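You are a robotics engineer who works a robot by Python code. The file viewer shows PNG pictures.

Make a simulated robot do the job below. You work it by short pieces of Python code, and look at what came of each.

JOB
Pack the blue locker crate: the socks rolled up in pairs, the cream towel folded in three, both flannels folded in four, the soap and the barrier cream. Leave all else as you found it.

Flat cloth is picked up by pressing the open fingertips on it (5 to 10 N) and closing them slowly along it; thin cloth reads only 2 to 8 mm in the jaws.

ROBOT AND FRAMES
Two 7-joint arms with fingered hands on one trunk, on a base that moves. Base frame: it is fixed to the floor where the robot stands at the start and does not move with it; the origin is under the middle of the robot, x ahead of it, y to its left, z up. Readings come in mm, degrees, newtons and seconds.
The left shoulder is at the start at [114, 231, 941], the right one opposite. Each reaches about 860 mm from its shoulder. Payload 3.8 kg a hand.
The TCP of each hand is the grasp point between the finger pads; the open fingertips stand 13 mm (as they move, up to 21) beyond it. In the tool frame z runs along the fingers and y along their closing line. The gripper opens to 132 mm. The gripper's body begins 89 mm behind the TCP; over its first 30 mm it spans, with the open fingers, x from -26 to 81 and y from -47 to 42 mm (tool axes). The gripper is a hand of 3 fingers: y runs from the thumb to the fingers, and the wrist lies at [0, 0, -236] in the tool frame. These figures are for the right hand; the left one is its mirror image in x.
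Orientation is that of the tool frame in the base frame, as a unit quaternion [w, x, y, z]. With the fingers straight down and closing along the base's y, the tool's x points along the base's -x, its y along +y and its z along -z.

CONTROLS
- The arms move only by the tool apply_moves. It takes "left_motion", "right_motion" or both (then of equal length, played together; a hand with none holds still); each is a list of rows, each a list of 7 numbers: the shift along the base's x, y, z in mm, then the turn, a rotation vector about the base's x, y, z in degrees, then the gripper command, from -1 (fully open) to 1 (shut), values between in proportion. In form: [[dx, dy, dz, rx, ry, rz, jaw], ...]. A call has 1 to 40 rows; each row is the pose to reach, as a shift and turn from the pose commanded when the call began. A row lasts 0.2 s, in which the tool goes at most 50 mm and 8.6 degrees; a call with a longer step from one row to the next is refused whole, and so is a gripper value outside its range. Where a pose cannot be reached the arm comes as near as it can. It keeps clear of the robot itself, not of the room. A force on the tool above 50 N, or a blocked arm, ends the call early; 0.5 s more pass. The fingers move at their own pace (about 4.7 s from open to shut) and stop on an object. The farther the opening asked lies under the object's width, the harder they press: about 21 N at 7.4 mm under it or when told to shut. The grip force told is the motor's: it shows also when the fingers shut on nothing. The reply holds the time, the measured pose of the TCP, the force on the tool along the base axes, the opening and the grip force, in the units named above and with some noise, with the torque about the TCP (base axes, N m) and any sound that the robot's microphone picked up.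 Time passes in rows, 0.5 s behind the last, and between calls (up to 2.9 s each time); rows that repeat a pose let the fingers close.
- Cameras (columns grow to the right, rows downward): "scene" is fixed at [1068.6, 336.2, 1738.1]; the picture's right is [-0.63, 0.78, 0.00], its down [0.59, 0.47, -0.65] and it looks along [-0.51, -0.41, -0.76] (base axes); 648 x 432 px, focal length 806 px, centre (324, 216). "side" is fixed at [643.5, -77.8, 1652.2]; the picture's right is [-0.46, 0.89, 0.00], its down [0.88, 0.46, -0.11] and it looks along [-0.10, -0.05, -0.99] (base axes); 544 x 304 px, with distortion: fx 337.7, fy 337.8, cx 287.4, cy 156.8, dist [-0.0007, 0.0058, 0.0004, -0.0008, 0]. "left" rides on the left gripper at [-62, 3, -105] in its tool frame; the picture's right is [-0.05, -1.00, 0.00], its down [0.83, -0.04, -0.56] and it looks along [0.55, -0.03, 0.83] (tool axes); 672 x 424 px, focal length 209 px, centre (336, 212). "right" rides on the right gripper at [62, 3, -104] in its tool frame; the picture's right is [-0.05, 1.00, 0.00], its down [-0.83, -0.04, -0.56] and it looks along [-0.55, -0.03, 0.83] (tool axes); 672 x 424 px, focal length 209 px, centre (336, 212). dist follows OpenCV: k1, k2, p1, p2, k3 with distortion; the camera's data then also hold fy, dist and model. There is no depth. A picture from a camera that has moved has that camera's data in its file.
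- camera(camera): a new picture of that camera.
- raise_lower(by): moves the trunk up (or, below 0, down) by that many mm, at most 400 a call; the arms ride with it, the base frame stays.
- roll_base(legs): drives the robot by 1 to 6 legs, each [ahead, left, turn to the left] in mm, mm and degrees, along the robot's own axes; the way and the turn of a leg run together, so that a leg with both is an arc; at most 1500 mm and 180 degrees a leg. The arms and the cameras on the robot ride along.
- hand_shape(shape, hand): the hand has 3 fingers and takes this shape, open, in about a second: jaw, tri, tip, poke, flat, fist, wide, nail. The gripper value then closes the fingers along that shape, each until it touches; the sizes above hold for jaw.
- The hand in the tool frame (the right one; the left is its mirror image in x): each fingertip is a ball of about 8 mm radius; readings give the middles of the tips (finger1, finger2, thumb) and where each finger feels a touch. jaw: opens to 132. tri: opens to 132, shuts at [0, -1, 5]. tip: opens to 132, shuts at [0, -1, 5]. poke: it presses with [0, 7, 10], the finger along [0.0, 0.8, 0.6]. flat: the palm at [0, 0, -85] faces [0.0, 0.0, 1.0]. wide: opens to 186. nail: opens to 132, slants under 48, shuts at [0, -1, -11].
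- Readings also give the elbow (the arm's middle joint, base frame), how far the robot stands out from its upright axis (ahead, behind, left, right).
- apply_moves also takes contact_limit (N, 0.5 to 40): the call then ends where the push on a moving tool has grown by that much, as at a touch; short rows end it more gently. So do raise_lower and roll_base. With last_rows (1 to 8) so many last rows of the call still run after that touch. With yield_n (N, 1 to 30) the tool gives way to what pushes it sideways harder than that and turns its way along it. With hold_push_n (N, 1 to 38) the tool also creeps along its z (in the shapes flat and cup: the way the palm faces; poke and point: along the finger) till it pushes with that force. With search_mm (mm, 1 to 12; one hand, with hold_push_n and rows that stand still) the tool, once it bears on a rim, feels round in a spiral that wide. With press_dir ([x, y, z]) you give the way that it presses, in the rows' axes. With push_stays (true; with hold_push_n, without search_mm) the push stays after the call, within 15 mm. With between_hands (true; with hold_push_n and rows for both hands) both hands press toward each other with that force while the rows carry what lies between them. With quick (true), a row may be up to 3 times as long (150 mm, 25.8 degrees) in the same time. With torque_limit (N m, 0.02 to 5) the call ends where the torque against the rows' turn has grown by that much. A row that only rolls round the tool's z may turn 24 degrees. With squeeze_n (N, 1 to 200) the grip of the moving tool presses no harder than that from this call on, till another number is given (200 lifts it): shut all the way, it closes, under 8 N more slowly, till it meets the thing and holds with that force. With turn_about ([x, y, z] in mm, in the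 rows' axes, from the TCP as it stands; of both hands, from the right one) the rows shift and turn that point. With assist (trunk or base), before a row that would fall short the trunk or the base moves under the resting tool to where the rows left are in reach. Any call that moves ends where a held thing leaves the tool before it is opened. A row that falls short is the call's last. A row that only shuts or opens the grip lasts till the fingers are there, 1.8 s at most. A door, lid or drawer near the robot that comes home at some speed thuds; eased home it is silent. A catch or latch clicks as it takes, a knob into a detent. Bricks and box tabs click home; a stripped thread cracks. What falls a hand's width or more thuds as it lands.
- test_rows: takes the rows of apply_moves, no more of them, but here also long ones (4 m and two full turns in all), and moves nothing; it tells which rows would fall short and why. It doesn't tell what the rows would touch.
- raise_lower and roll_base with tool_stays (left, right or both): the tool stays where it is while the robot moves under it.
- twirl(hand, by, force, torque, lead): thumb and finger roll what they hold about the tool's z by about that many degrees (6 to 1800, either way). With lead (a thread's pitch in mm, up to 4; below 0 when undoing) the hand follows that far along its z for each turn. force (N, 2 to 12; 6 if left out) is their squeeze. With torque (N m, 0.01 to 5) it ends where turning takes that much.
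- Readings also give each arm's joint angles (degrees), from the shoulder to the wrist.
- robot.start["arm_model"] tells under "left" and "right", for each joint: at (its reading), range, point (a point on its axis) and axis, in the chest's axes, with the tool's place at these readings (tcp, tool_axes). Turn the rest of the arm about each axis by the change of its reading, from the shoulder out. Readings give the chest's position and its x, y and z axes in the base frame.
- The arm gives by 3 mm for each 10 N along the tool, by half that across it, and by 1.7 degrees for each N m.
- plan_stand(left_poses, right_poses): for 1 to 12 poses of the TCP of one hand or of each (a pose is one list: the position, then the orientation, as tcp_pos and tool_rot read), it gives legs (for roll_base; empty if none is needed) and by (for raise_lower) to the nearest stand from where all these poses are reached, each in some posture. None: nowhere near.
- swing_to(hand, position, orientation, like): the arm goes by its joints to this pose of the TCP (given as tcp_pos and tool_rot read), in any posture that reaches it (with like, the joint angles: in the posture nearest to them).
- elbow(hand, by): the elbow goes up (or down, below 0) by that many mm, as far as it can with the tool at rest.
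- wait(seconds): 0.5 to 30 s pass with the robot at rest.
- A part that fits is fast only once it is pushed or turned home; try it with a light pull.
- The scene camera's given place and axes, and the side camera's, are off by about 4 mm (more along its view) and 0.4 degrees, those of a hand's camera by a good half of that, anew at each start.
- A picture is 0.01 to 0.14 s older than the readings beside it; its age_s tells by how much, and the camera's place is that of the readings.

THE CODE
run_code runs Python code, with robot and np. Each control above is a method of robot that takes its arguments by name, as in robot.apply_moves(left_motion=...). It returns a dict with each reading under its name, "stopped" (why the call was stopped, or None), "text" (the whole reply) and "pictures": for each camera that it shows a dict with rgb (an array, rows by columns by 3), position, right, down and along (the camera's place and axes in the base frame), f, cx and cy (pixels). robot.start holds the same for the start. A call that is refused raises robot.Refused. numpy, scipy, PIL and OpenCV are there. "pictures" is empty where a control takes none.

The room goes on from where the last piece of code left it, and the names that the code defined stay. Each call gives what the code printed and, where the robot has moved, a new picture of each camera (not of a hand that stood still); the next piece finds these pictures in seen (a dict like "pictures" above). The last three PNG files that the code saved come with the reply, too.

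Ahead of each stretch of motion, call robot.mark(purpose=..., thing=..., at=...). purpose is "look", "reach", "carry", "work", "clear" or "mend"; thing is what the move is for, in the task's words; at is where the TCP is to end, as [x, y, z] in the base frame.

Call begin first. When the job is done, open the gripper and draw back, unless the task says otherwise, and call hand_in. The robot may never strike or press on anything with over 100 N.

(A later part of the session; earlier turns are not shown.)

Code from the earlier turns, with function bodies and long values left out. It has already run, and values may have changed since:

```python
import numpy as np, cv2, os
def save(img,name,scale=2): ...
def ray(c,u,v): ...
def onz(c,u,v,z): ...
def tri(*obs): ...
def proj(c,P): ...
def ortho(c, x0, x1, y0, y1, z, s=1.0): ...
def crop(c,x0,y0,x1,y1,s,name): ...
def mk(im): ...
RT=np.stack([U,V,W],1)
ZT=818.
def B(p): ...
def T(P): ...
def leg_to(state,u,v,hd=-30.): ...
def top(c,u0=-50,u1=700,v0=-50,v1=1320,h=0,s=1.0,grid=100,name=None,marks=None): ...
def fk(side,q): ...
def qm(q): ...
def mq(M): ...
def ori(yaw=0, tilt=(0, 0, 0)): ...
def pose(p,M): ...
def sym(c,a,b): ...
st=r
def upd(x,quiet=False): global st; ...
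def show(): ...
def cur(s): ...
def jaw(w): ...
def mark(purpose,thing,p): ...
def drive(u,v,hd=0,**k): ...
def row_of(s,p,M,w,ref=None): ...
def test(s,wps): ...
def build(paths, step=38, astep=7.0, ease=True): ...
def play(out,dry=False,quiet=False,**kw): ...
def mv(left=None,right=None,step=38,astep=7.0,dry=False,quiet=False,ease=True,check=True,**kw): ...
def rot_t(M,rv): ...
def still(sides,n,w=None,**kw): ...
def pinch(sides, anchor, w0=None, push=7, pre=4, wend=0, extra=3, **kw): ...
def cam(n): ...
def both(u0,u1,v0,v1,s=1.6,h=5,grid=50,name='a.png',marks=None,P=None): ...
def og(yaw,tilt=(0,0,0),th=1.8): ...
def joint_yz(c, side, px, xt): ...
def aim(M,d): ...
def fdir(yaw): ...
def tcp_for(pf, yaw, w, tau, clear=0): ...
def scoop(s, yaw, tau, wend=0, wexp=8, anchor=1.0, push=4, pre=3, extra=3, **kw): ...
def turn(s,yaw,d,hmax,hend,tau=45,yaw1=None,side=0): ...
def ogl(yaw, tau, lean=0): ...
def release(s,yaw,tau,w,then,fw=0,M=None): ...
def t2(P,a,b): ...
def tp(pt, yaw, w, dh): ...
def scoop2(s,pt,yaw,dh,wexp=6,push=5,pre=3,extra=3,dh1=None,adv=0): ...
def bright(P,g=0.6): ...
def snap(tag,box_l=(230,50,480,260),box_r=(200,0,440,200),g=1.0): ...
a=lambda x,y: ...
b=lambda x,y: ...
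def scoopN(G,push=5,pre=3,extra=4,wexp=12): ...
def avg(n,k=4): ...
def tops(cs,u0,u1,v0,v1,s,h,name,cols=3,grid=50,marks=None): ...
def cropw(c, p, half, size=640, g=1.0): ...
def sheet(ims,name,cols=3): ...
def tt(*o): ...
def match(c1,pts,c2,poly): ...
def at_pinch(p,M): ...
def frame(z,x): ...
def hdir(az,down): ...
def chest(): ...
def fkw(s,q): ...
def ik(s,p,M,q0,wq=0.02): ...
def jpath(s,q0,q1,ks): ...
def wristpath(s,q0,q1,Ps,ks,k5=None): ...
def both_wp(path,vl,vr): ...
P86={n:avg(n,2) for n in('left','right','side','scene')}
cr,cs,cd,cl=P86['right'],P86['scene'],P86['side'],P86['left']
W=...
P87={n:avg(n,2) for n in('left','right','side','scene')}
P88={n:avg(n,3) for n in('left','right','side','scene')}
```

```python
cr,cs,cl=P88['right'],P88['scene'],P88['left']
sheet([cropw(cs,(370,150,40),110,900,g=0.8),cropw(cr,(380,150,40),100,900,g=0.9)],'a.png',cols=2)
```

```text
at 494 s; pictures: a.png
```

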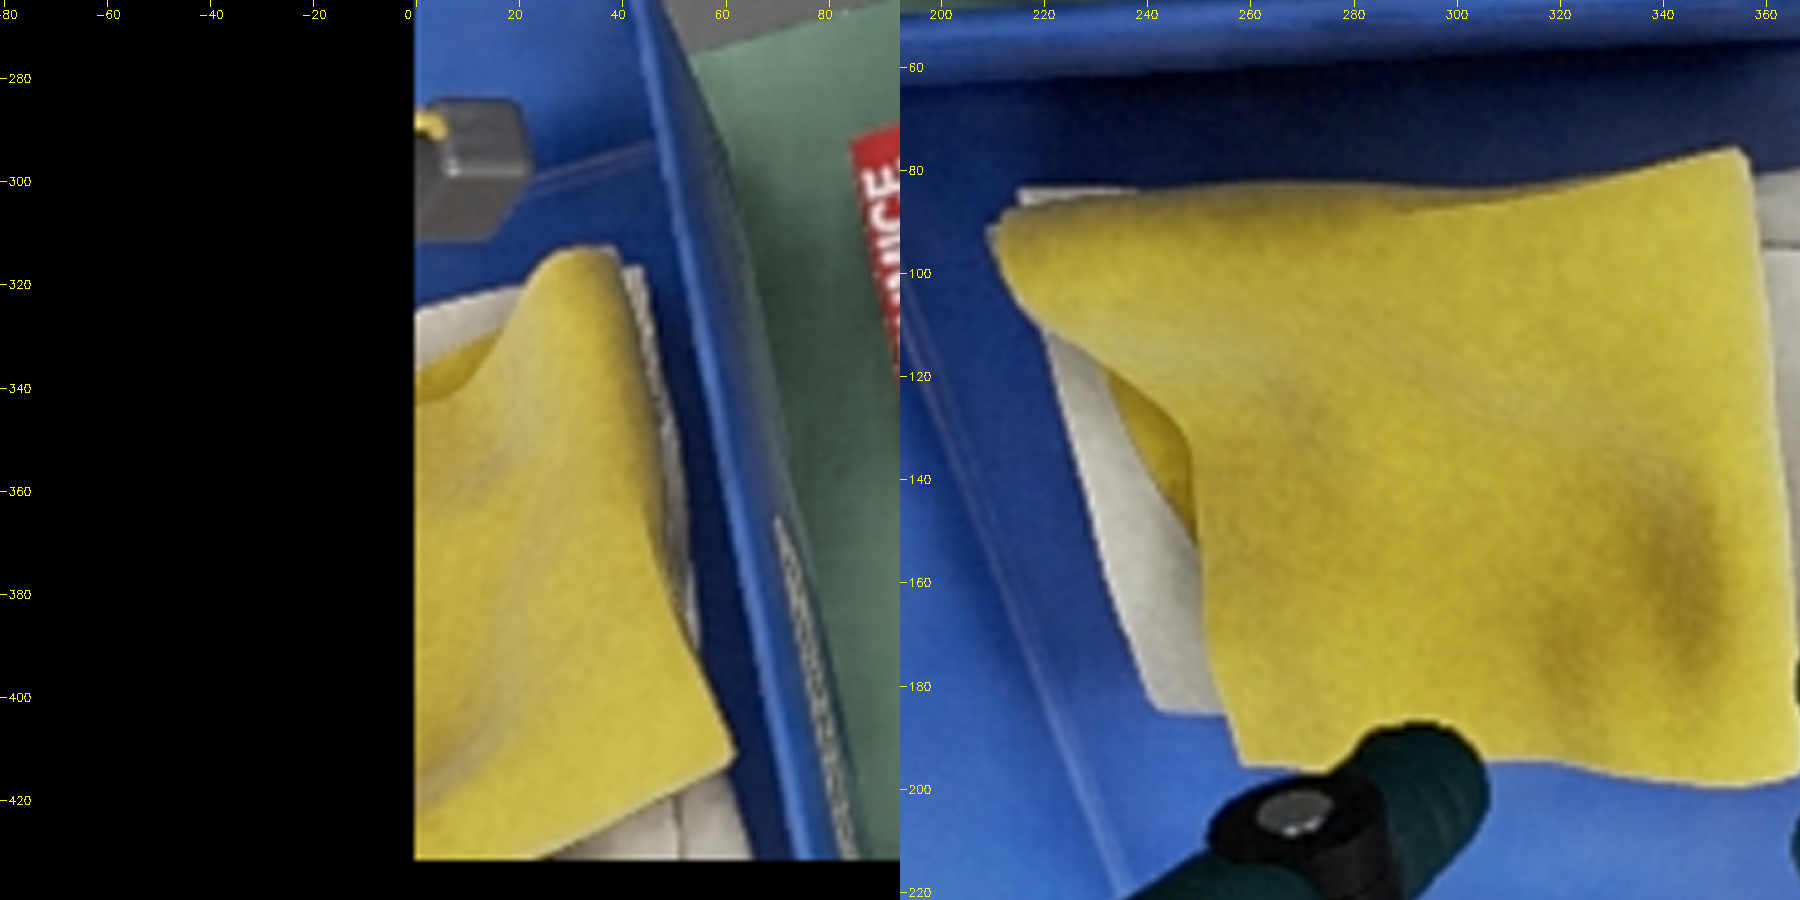

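```python
print('apex',tt((cr,211.5,100),(cs,29,314)),tt((cr,211.5,100),(cs,29,314),(cl,330.5,176)))
print('valley',tt((cr,248,134),(cs,7,342)))
print('nearleft',tt((cr,354.5,76),(cs,62,411)))
print('towel corner',tt((cr,215.5,83.5),(cs,43.5,316.5)))
print('farright',tt((cr,258,195),(cl,370,173)))
print('farleft',tt((cr,366,196),(cl,381.5,150)))
```

```text
apex (array([ 358.4,  -26.5, -115. ]), [5.9, 5.9]) (array([337.6, 106.7,  61.9]), [9.1, 10.8, 2.2])
valley (array([396.4,  52.4, -65.6]), [7.8, 7.8])
nearleft (array([326.6, 232.9,  -1.1]), [2.6, 2.6])
towel corner (array([332.7,  17.9, -75.3]), [5.2, 5.2])
farright (array([457.8, 105.2,  46.1]), [0.1, 0.1])
farleft (array([460.2, 250.8,  34.8]), [1.1, 1.1])
at 494 s; pictures: none, as the robot has not moved
```

```python
mark('reach','orange flannel',(48,350,85))
drive(-245,600)
mv(right=[((170,310,160),og(45,th=0),32),((52,350,85),og(92,th=0),30)],left=[((250,650,235),rot_t(og(90),(-52,0,0)),30),((225,690,250),rot_t(og(90),(-55,0,0)),30)])
P89={n:avg(n,3) for n in('left','right','side')}
sheet([cropw(P89['right'],(60,345,15),75,900)],'a.png',cols=1)
tops([P89['right'],P89['side']],-10,170,270,420,4,5,'b.png',cols=2)
```

```text
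t 495.9 stopped None | base [-243.2  602.2] 0.2 chest z 1165.4
  left [266.2 609.6 214.8] z [ -3. -77. -64.] y [-100.    3.    2.] w 29.9 gf 0.0 F [ 0.  -0.2 -1.1] q [110.  59. -99.  91. -24.  43.  22.]
  right [290.4 244.7 174.5] z [  0. -14. -99.] y [  0.  99. -14.] w 35.4 gf 0.1 F [-0.1 -0.   0.2] q [  86.   69.  -61.   84.   86. -100.  -57.]
   > stops so far: 1
15 rows: every row is in reach
t 499.4 stopped None | base [-243.4  602.2] 0.2 chest z 1164.9
  left [224.1 689.7 250. ] z [ -3. -82. -58.] y [-100.    2.    2.] w 31.3 gf 0.0 F [ 0.1 -0.4 -1.1] q [108.  76. -95. 103. -22.  47.  17.]
  right [ 51.  350.2  85.5] z [   0.    0. -100.] y [-100.   -3.   -0.] w 29.9 gf 0.0 F [ 0.  -0.2  0.3] q [  66.   85.  -58.  142.   85.  -83. -107.]
   > left joints allow a turn about the tool's z of: [220.0, -190.0]
   > right joints allow a turn about the tool's z of: [280.0, -60.0]
   > stops so far: 1
at 499 s; pictures: scene, right, left, side, a.png, b.png
```

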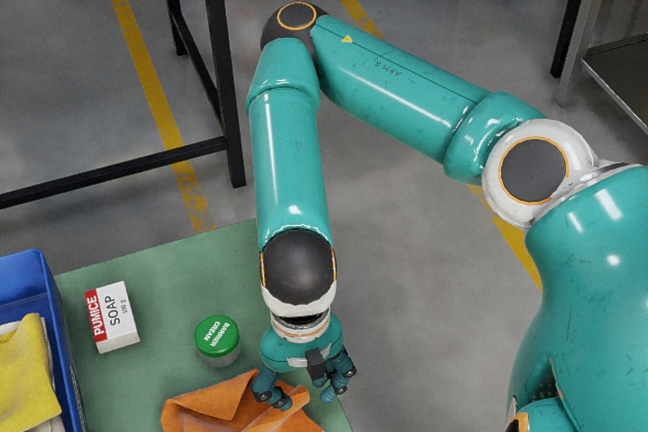

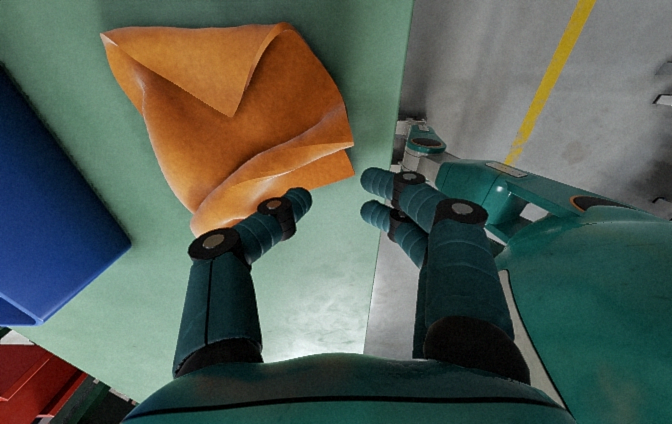

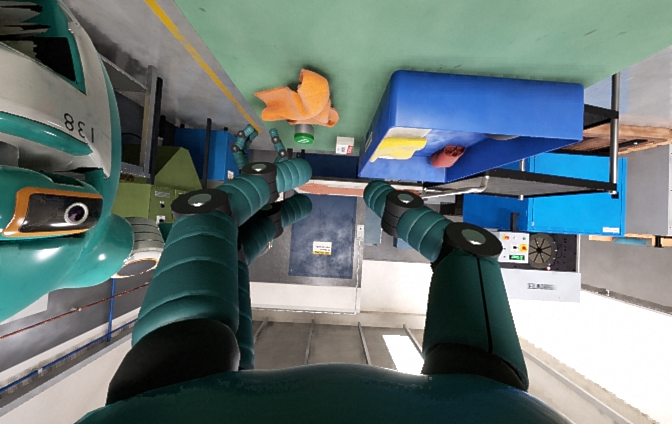

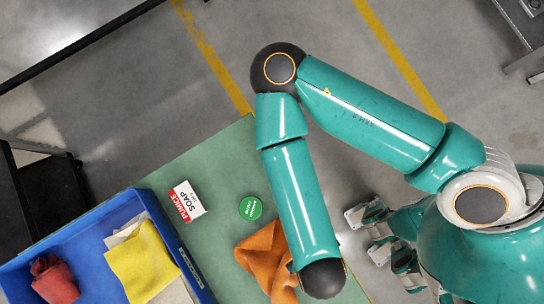

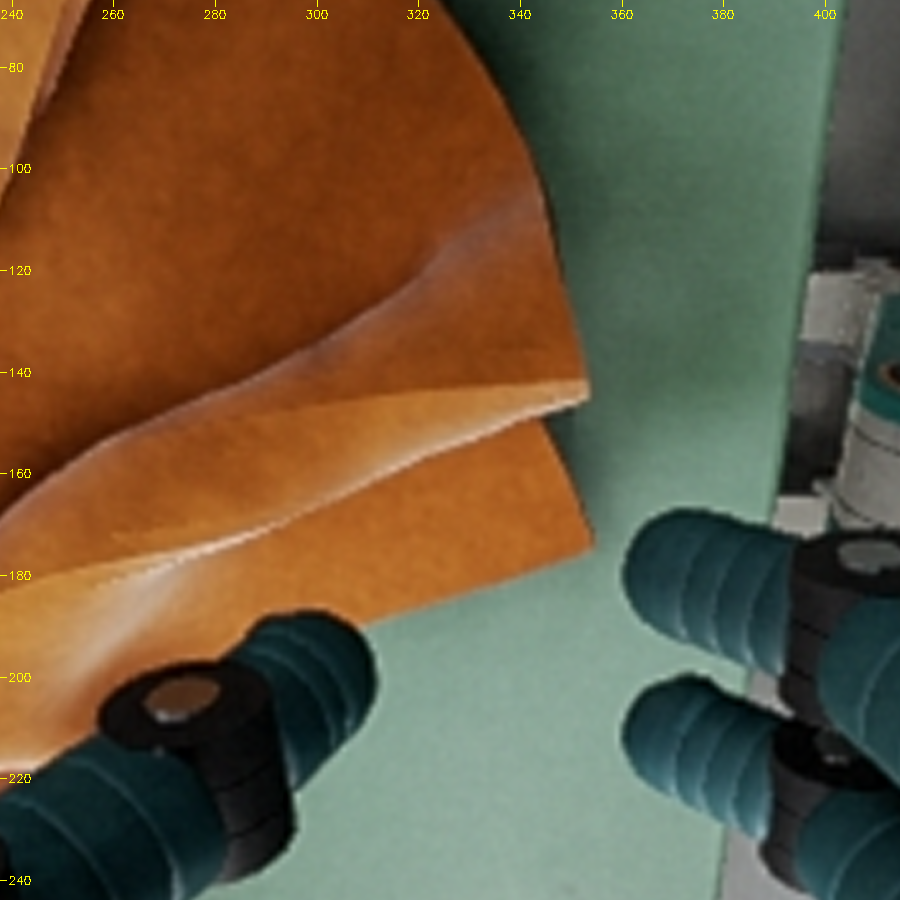

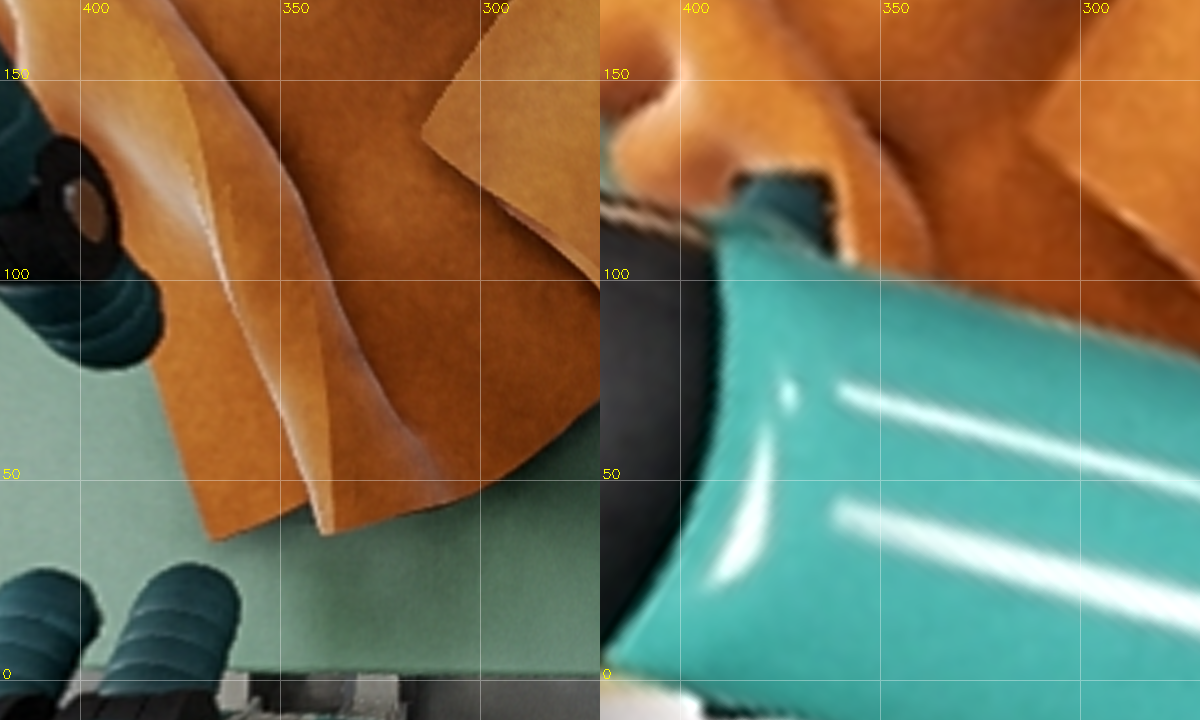

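```python
mark('reach','orange flannel',(65,358,18))
M=og(109.5)
mv(right=[((63,361,52),M,26),((65,358.5,22),M,26,12)],step=20,quiet=True)
Pa=cam('right')
pinch(['right'],{'right':-1},push=6)
print(st['right_fingertips'])
P90={n:avg(n,3) for n in('left','right')}
sheet([cropw(Pa,(68,358,8),55,620),cropw(P90['right'],(72,360,8),55,620),cropw(P90['left'],(72,360,20),80,620)],'a.png',cols=3)
```

```text
7 rows: every row is in reach
t 503.9 stopped None | base [-243.4  602.2] 0.2 chest z 1164.8
  left [223.7 690.1 250.2] z [ -3. -82. -58.] y [-100.    2.    2.] w 31.3 gf 0.1 F [ 0.  -0.4 -1.1] q [108.  76. -95. 103. -22.  47.  17.]
  right [ 75.1 362.9  20.1] z [  -3.   -1. -100.] y [-94. -34.   3.] w 0.0 gf 21.2 F [-1.3 -0.2  5.2] q [  63.   75.  -64.  133.   76.  -82. -127.]
   > right joints allow a turn about the tool's z of: [310.0, -40.0]
   > stops so far: 1
[[12.5, 6.7, 6.5], [-11.6, 4.8, 6.0], [-0.3, -7.7, 3.7]]
at 504 s; pictures: scene, right, side, a.png
```

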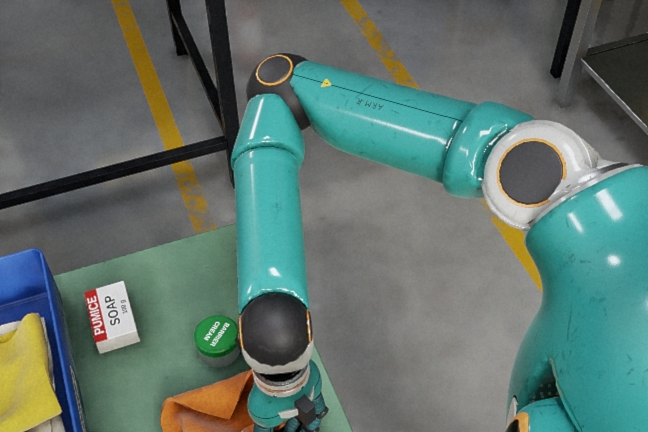

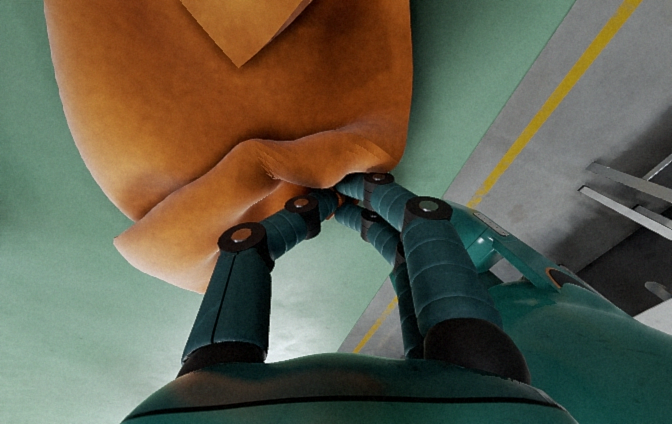

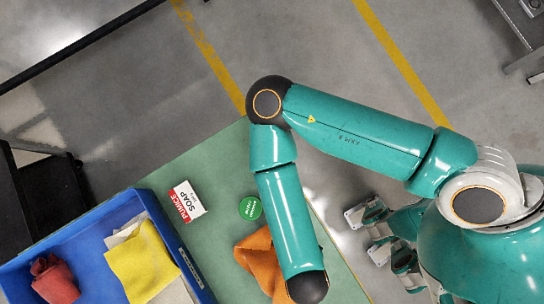

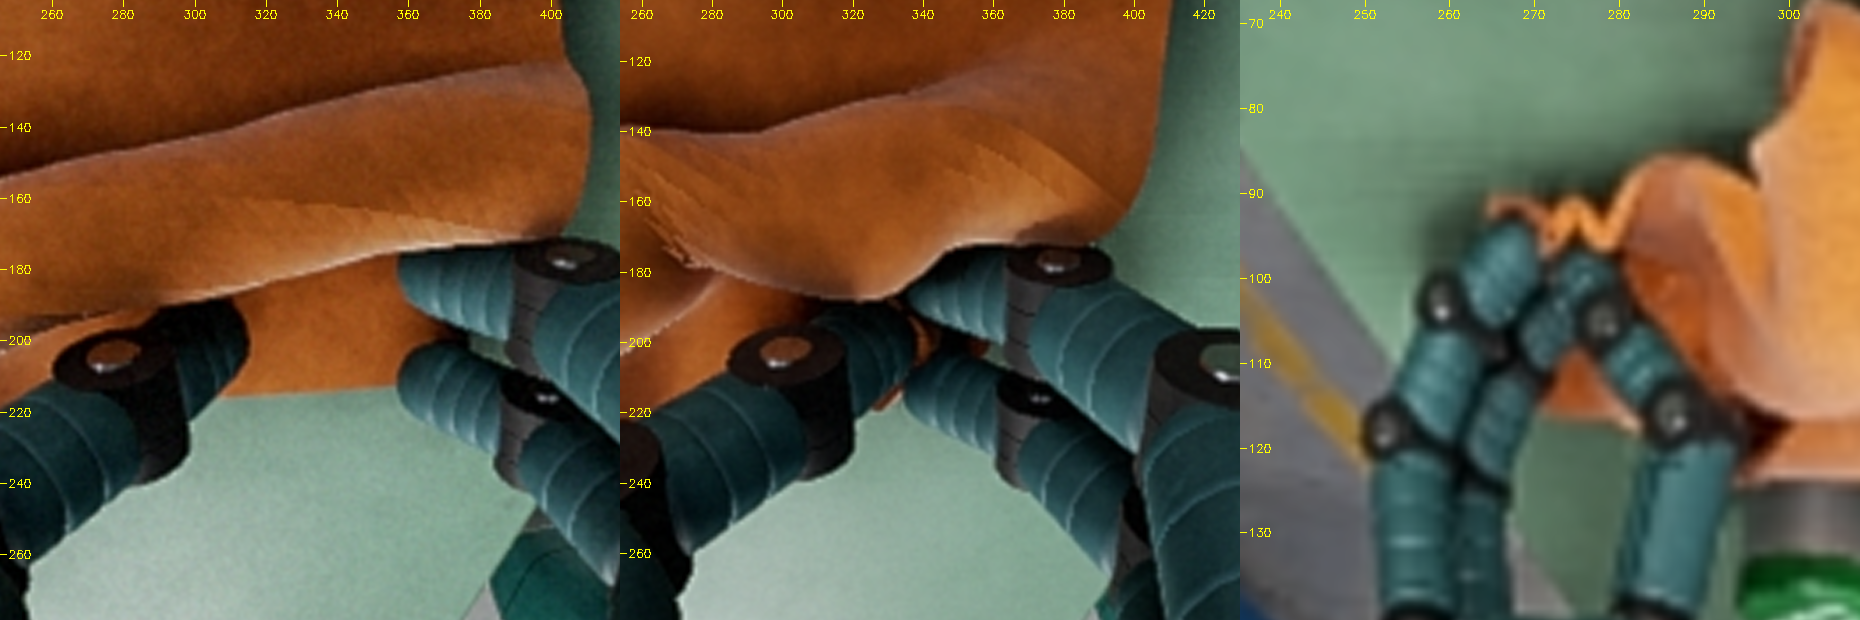

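```python
mark('work','orange flannel',(250,545,435))
mv(right=[((88,368,70),og(109),0,14),((125,395,180),og(85),0,24)],quiet=True)
print(st['right_fingertips'],st['right_gripper_force'])
assert st['right_gripper_force']>12
mv(right=[((185,465,320),ori(15,(0,-6,0)),0,24),((250,545,435),ori(-80,(0,-12,0)),0,20)],left=[((240,715,255),rot_t(og(90),(-55,0,0)),30),((250,735,260),rot_t(og(90),(-55,0,0)),30)],astep=7.5)
upd(robot.wait(seconds=2.5),quiet=True)
print(st['right_fingertips'],st['right_gripper_force'])
P91={n:cam(n) for n in('left','right')}
sheet([cropw(P91['left'],(250,550,250),200,900,g=0.8),cropw(P91['right'],(250,550,250),120,900,g=0.8)],'a.png',cols=2)
```

```text
10 rows: every row is in reach
[[11.8, 6.6, 5.0], [-11.6, 4.8, 6.0], [-0.3, -7.7, 3.7]] 21.8
24 rows: every row is in reach
t 511.9 stopped None | base [-243.4  602.2] 0.2 chest z 1165.9
  left [249.7 735.3 260. ] z [ -4. -82. -57.] y [-100.    3.    2.] w 31.3 gf 0.0 F [ 0.  -0.4 -0.9] q [105.  77. -93.  93. -20.  57.  12.]
  right [250.3 544.9 435.2] z [ 21.   0. -98.] y [96. 18. 20.] w 0.0 gf 21.3 F [ 0.1 -0.3 -0.2] q [ 132.   45.  -75.   74.  109. -104.   50.]
   > left joints allow a turn about the tool's z of: [210.0, -190.0]
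   > right joints allow a turn about the tool's z of: [130.0, -220.0]
   > stops so far: 1
[[11.5, 4.9, 4.4], [-12.3, 5.8, 6.0], [-0.3, -7.7, 3.7]] 21.3
at 515 s; pictures: scene, right, left, side, a.png
```

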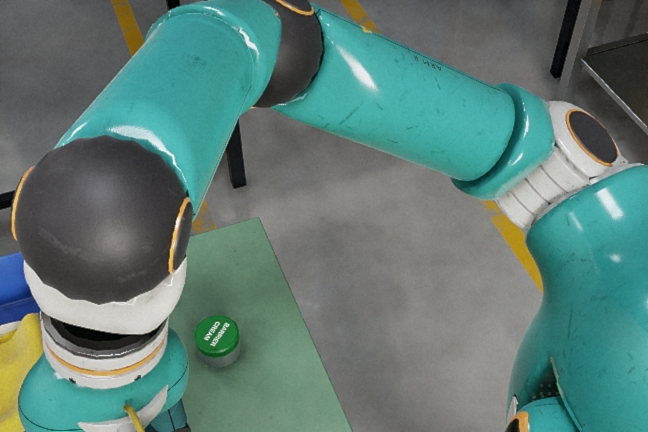

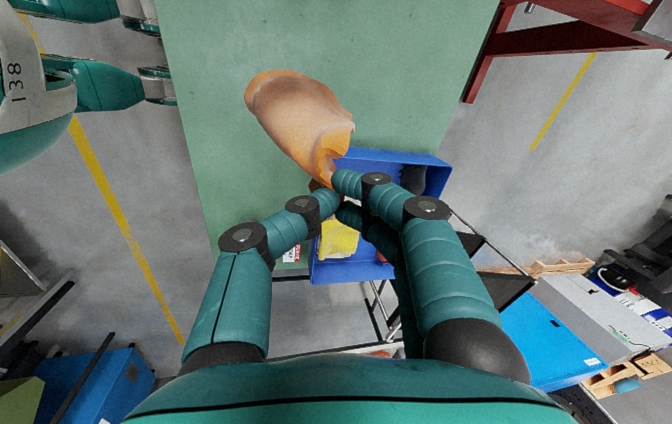

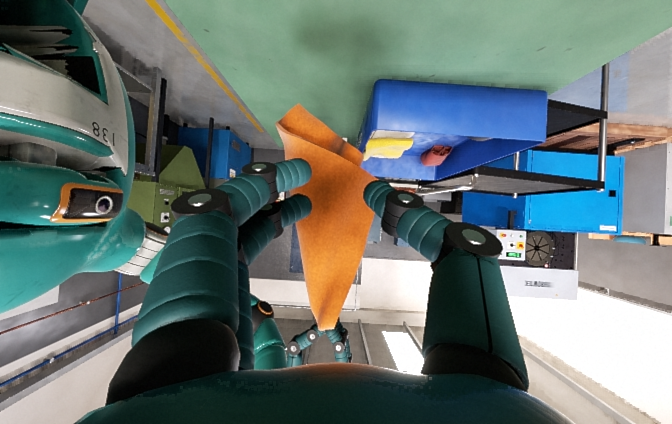

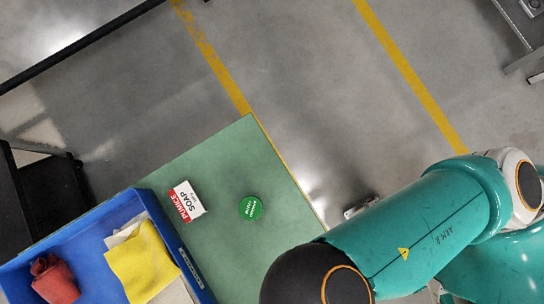

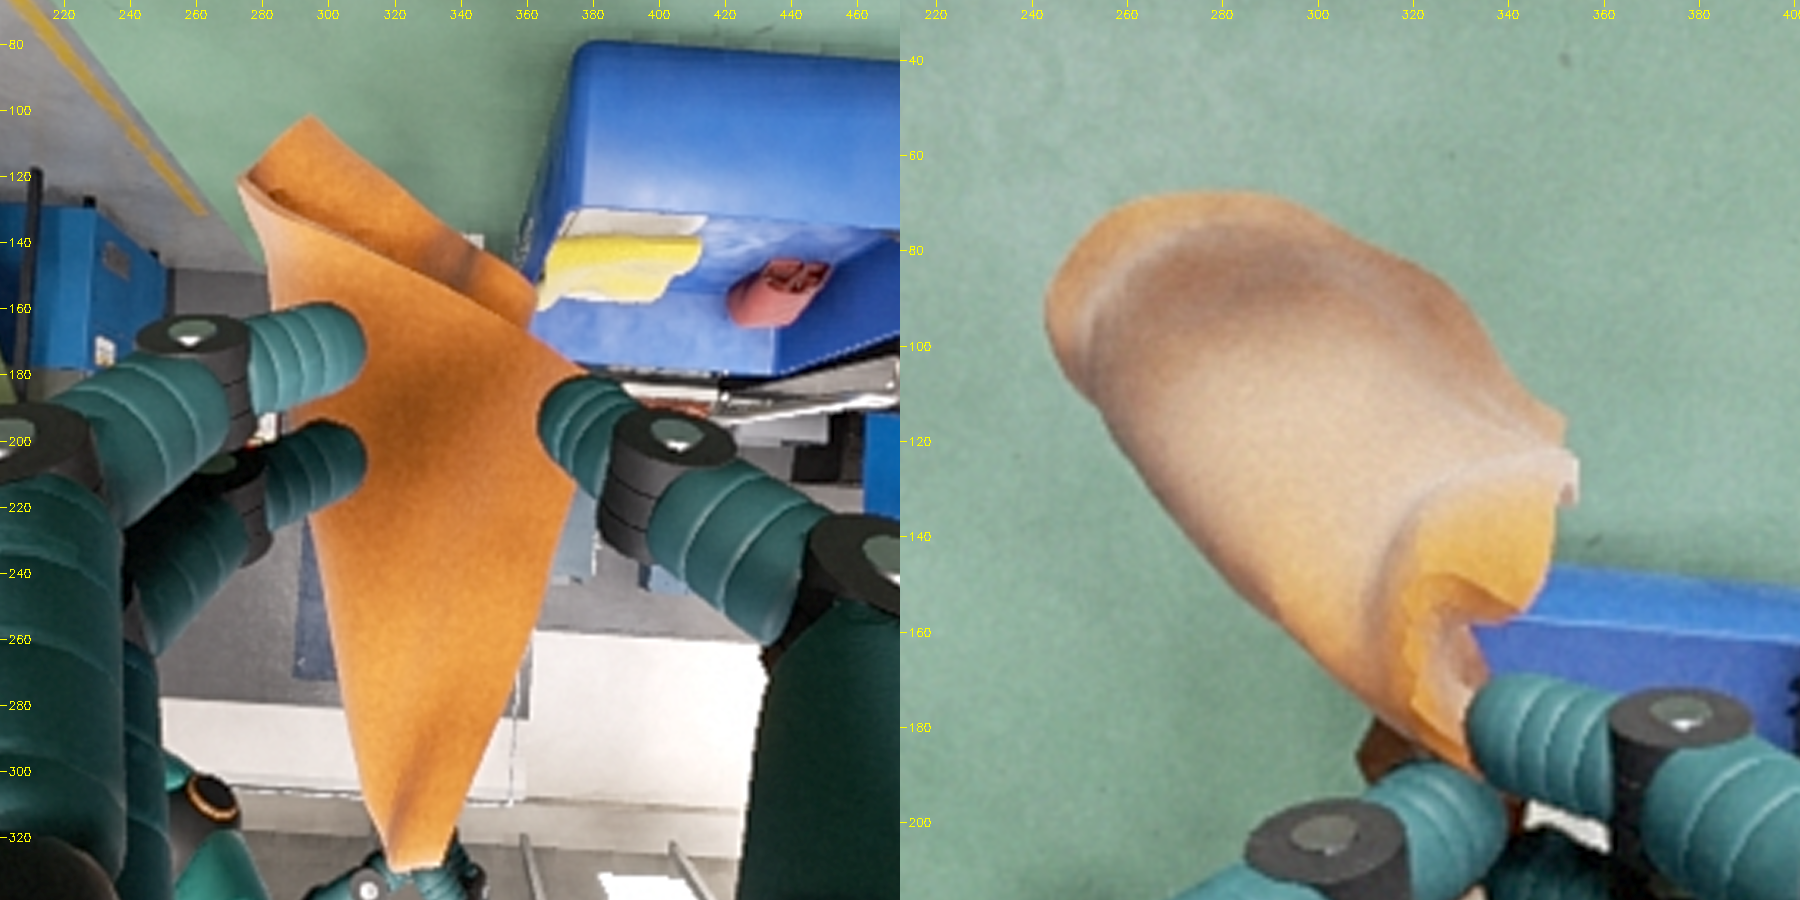

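```python
print('A',tt((P91['left'],383,182),(P91['right'],354,128)))
mark('work','orange flannel',(250,545,435))
mv(right=[((250,545,435),ori(-5,(0,-12,0)),0)],astep=4.5)
upd(robot.wait(seconds=2.5),quiet=True)
S=[{n:cam(n) for n in('left','right')} for _ in range(2)]
P92=S[-1]
sheet([cropw(s['left'],(255,600,230),130,800,g=0.8) for s in S]+[cropw(s['right'],(255,590,230),110,800,g=0.8) for s in S],'a.png',cols=2)
```

```text
A (array([321.8, 540.3, 214.6]), [3.5, 3.5])
18 rows: every row is in reach
t 519.1 stopped None | base [-243.4  602.2] 0.2 chest z 1165.7
  left [249.7 735.3 260.1] z [ -3. -82. -57.] y [-100.    3.    2.] w 31.3 gf 0.2 F [ 0.  -0.4 -1.1] q [105.  77. -93.  93. -20.  57.  12.]
  right [250.1 544.5 435. ] z [ 21.   0. -98.] y [  9. 100.   2.] w 0.0 gf 21.9 F [-0.2 -0.1 -0.3] q [ 131.   45.  -72.   74.  108. -105.  -24.]
   > right joints allow a turn about the tool's z of: [200.0, -150.0]
   > stops so far: 1
at 522 s; pictures: scene, right, side, a.png
```

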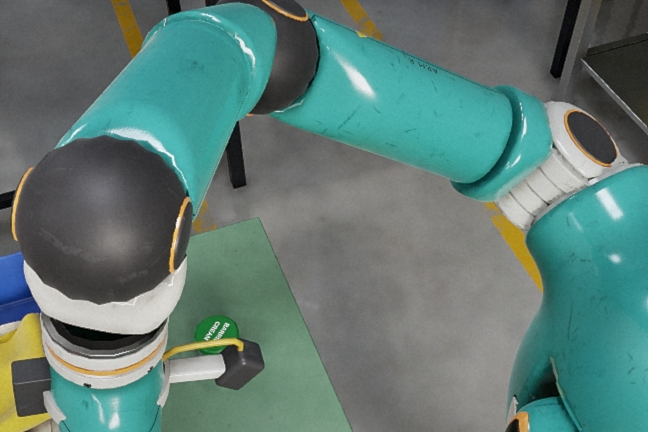

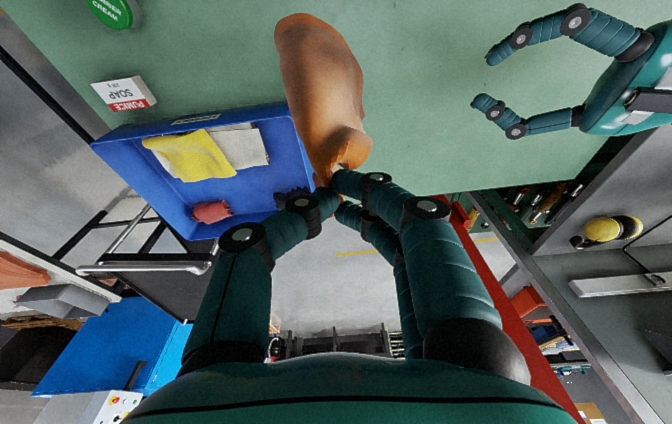

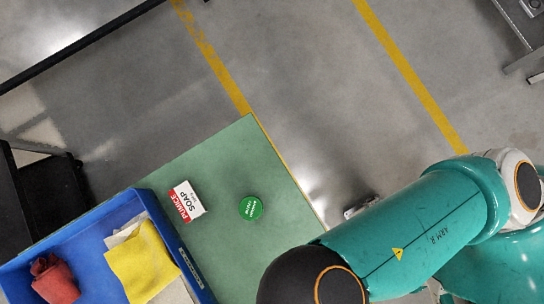

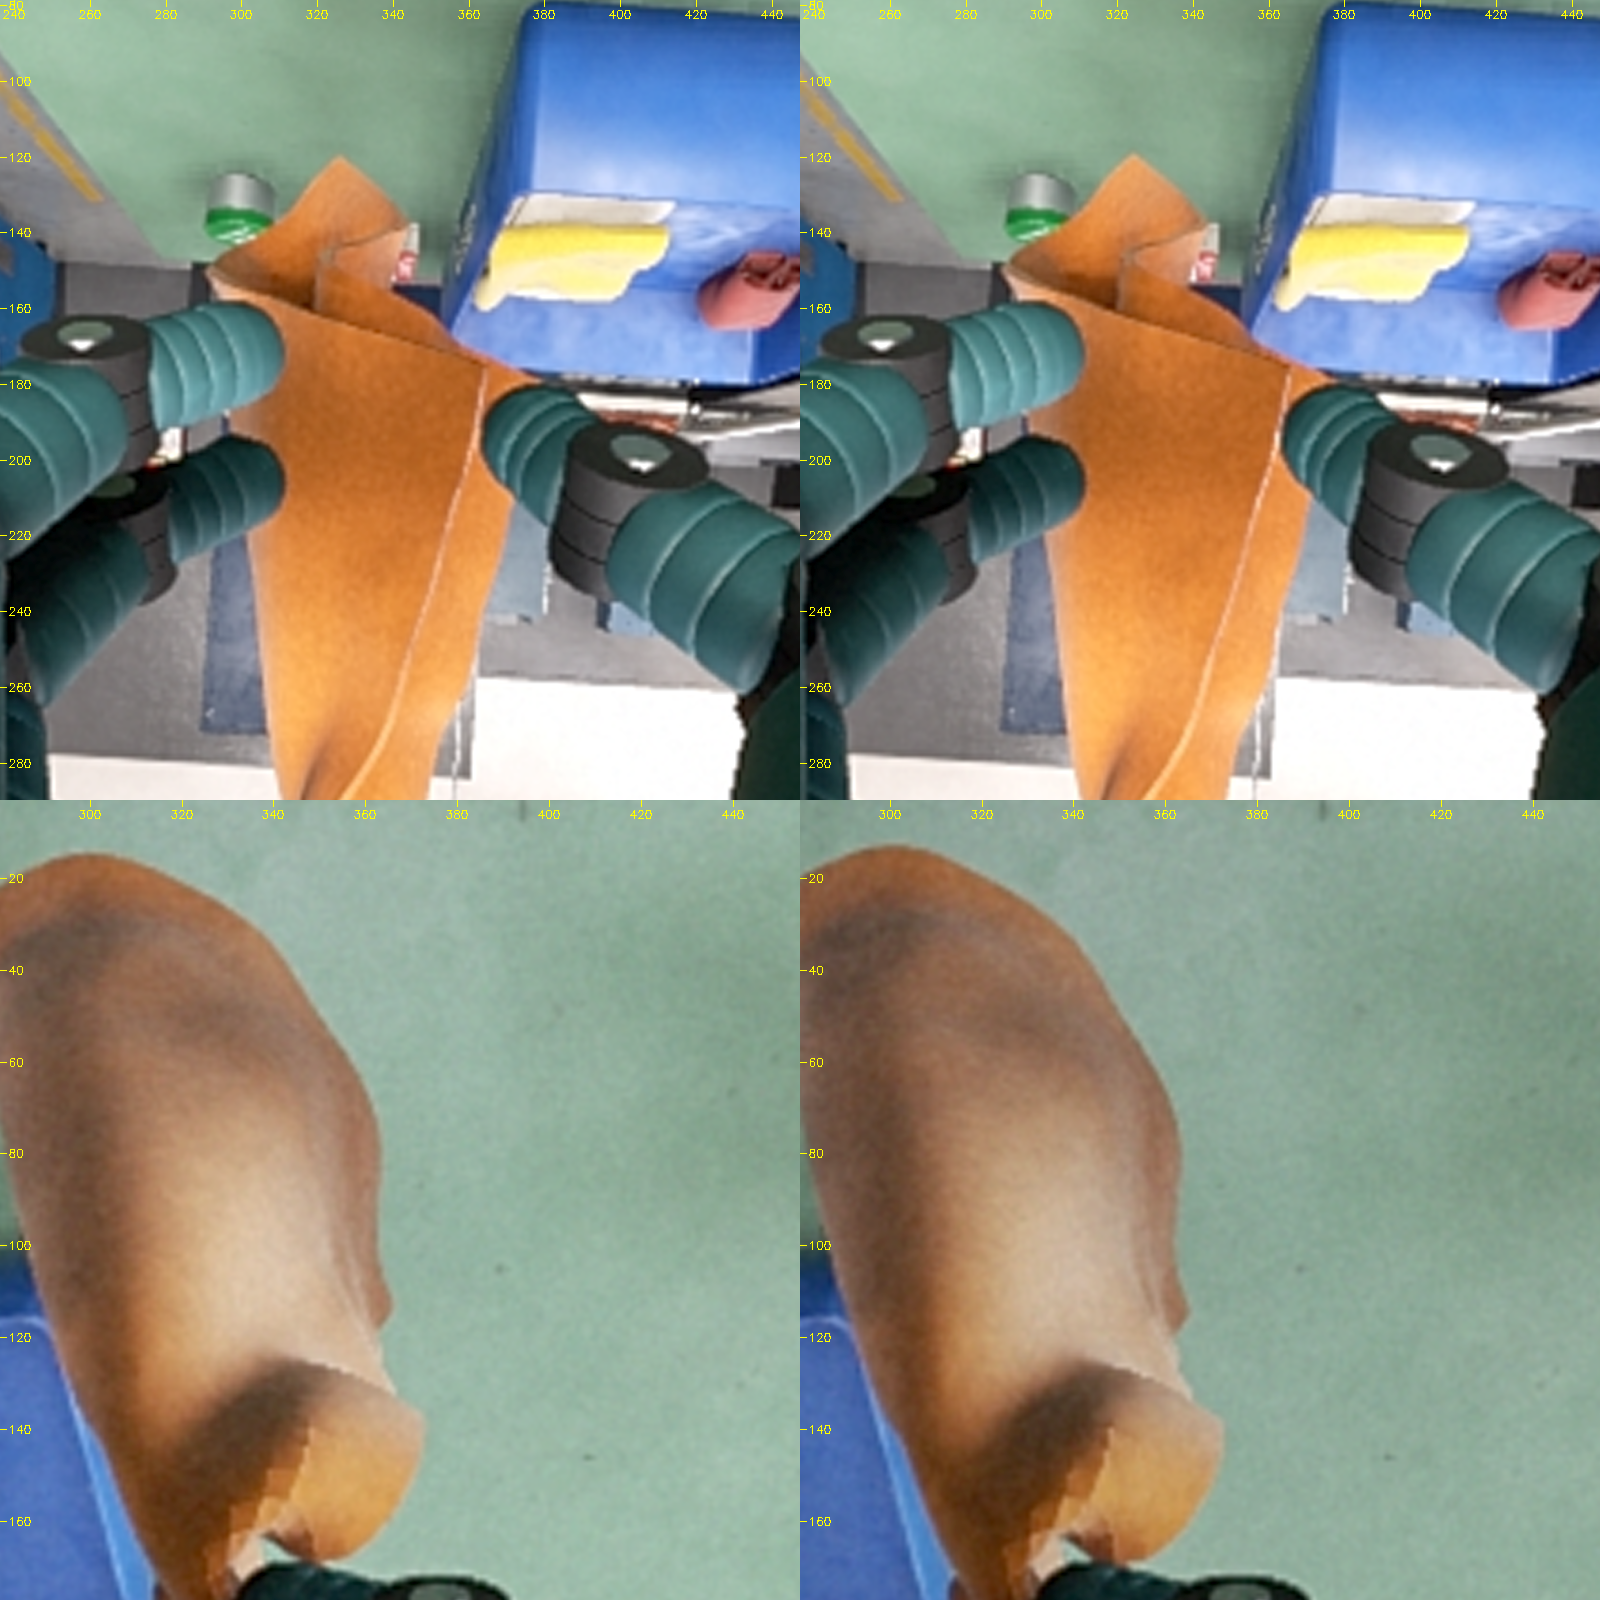

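```python
cl,cr=P92['left'],P92['right']
print('A',tt((cl,365,175),(cr,365.5,116)))
match(cl,[(350,170),(330,164),(310,158),(293,151)],cr,[(365.5,114),(363,100),(363.5,80),(358,63),(346,45),(335,30),(318,19),(300,14),(280,20)])
o,d=ray(cl,365,175); o=T(o); d=RT.T@d
pr_,Mr_=cur('right'); pin=pr_+5*(RT.T@Mr_)[:,2]
for v in range(540,660,20):
    q=o+d*(v-o[1])/d[1]; print(np.round(q),round(np.linalg.norm(q-pin)),np.round(proj(cr,B(q))))
```

```text
A (array([288.2, 587.6, 215.9]), [4.0, 4.0])
(350, 170) [264.9 586.7 209. ] 0.2
(330, 164) [238.3 585.  202.3] 0.0
(310, 158) [209.3 568.2 191.5] 0.2
(293, 151) [175.3 518.4 168.3] 2.6
[291. 540. 205.] 229 [[332. 117.]]
[288. 560. 209.] 225 [[346. 114.]]
[285. 580. 213.] 223 [[359. 111.]]
[283. 600. 217.] 222 [[374. 108.]]
[280. 620. 221.] 224 [[389. 105.]]
[278. 640. 225.] 227 [[405. 102.]]
at 522 s; pictures: none, as the robot has not moved
```

```python
mark('work','orange flannel',(255,555,435))
mv(right=[((255,555,435),ori(70,(0,-12,0)),0)],astep=4.5)
upd(robot.wait(seconds=2.5),quiet=True)
S=[{n:cam(n) for n in('left','right')} for _ in range(2)]
P93=S[-1]
sheet([cropw(s['left'],(245,600,230),130,800,g=0.8) for s in S]+[cropw(s['right'],(245,590,230),120,800,g=0.8) for s in S],'a.png',cols=2)
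```

```text
18 rows: every row is in reach
t 526.2 stopped None | base [-243.4  602.2] 0.2 chest z 1165.5
  left [249.7 735.3 260.2] z [ -3. -82. -57.] y [-100.    3.    2.] w 31.3 gf 0.0 F [ 0.  -0.4 -1. ] q [105.  77. -93.  93. -20.  57.  12.]
  right [254.7 555.3 434.7] z [ 21.  -0. -98.] y [-92.  34. -20.] w 0.0 gf 21.4 F [-0.2 -0.2 -0.1] q [ 132.   43.  -73.   72.  107. -104.  -99.]
   > right joints allow a turn about the tool's z of: [300.0, -70.0]
   > stops so far: 1
at 529 s; pictures: scene, right, side, a.png
```

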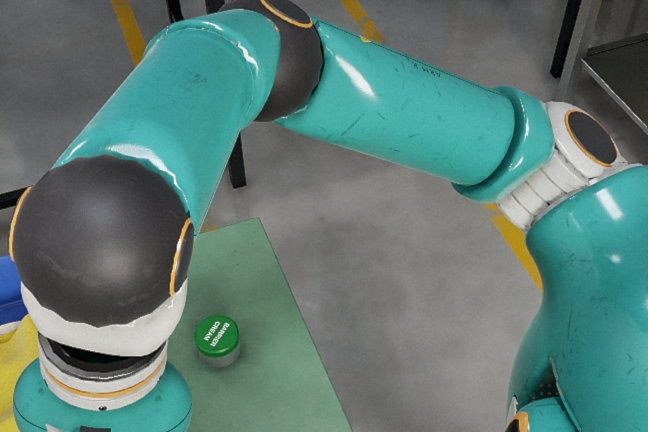

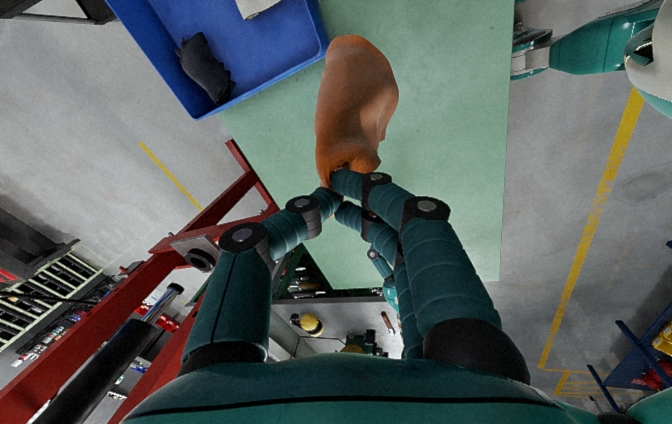

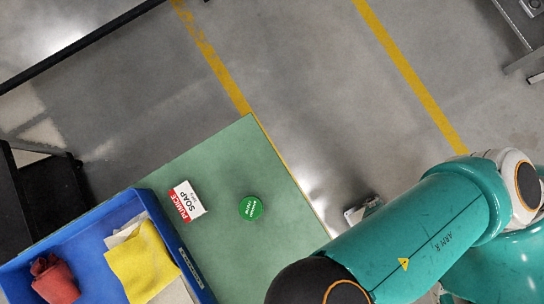

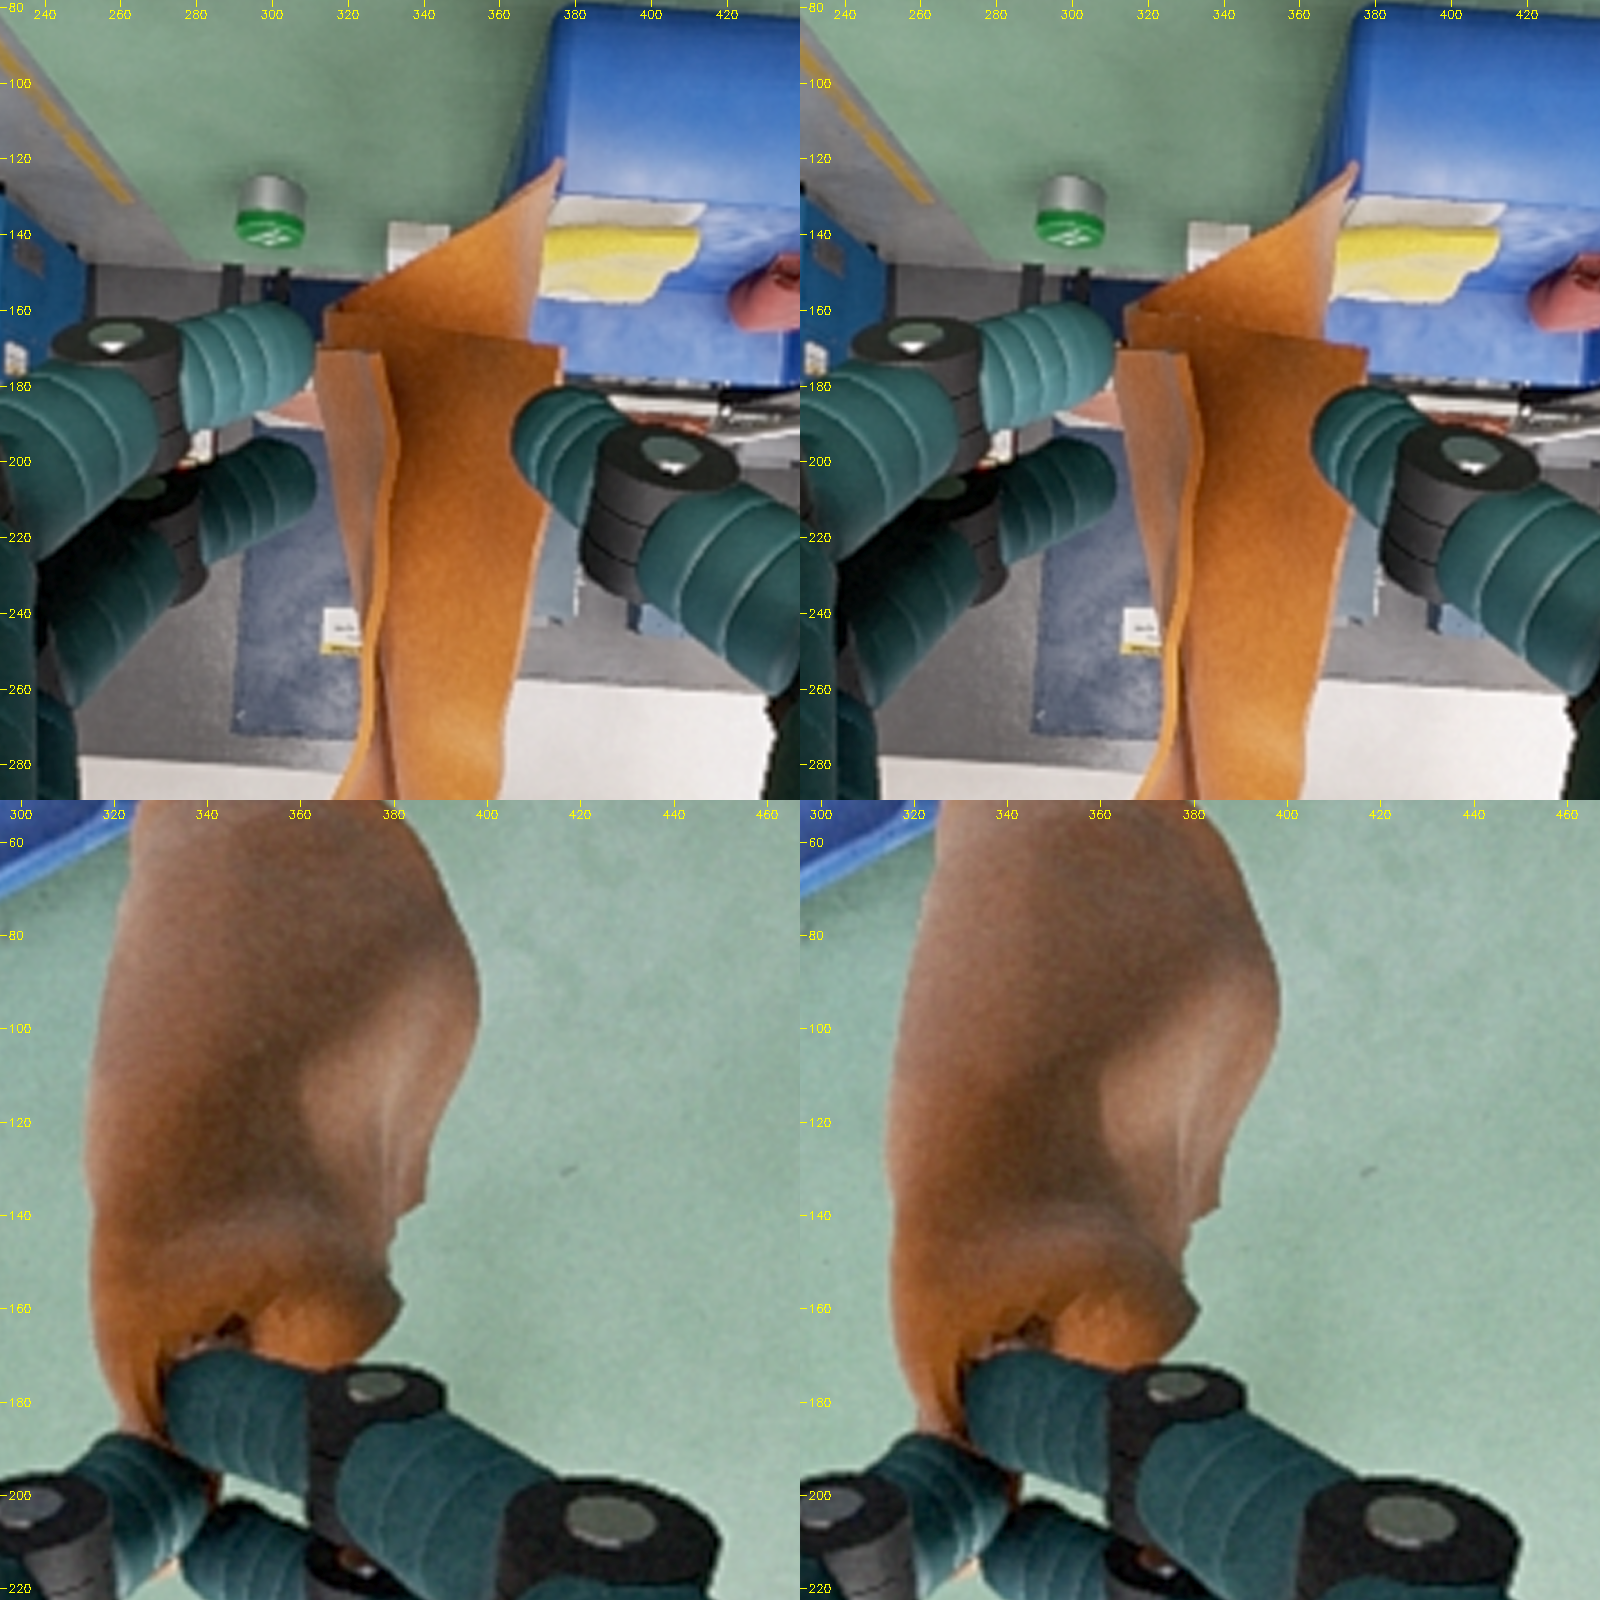

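```python
cl,cr=P93['left'],P93['right']
print('A',tt((cl,328.5,171.5),(cr,385.5,138)))
print('root',tt((cl,312,170.5),(cr,398.5,95)))
match(cl,[(332,195),(330,215),(327,240),(325,265)],cr,[(385.5,138),(380,141),(378,150),(382,160)])
o,d=ray(cl,328.5,171.5); o=T(o); d=RT.T@d
pr_,Mr_=cur('right'); pin=pr_+5*(RT.T@Mr_)[:,2]
for v in range(560,660,20):
    q=o+d*(v-o[1])/d[1]; print(np.round(q),round(np.linalg.norm(q-pin)),np.round(proj(cr,B(q))))
```

```text
A (array([239.6, 598.5, 215.3]), [1.9, 1.9])
root (array([211.4, 552.1, 205.3]), [0.2, 0.2])
(332, 195) [243.5 590.4 243.1] 0.0
(330, 215) [242.4 582.5 268.7] 0.0
(327, 240) [240.1 574.3 302.6] 0.0
(325, 265) [238.7 567.7 337.7] 1.2
[236. 560. 207.] 224 [[382. 108.]]
[237. 580. 211.] 221 [[385. 124.]]
[238. 600. 215.] 220 [[388. 138.]]
[239. 620. 220.] 221 [[391. 152.]]
[240. 640. 224.] 223 [[394. 165.]]
at 529 s; pictures: none, as the robot has not moved
```

```python
mark('reach','orange flannel',(234,579,232))
MG=frame(hdir(-108,24),(0,0,1))
mv(left=[((250,628,254),MG,28,24),((234,579,232),MG,24,12),((234,579,232),MG,0)],quiet=True,ease=False)
show(); print(st['left_fingertips'])
P94=snap('a.png',box_l=(230,90,480,310),box_r=(260,20,460,230),g=0.8)
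```

```text
10 rows: every row is in reach
t 532.0 stopped None | base [-243.4  602.2] 0.2 chest z 1165.0
  left [234.3 579.4 232.2] z [-28. -87. -40.] y [-95.  30.   0.] w 4.6 gf 0.1 F [ 0.2 -0.5 -1.3] q [ 99.  54. -87.  83. -12.  57.   1.]
  right [255.  554.9 434.7] z [ 21.  -0. -98.] y [-92.  34. -20.] w 0.0 gf 21.3 F [-0.1 -0.2  0. ] q [ 132.   43.  -73.   72.  107. -104.  -99.]
   > left joints allow a turn about the tool's z of: [200.0, -210.0]
   > stops so far: 1
[[-11.3, 11.3, 7.4], [12.1, 11.6, 6.0], [-0.1, -11.8, 3.9]]
at 532 s; pictures: scene, left, side, a.png
```

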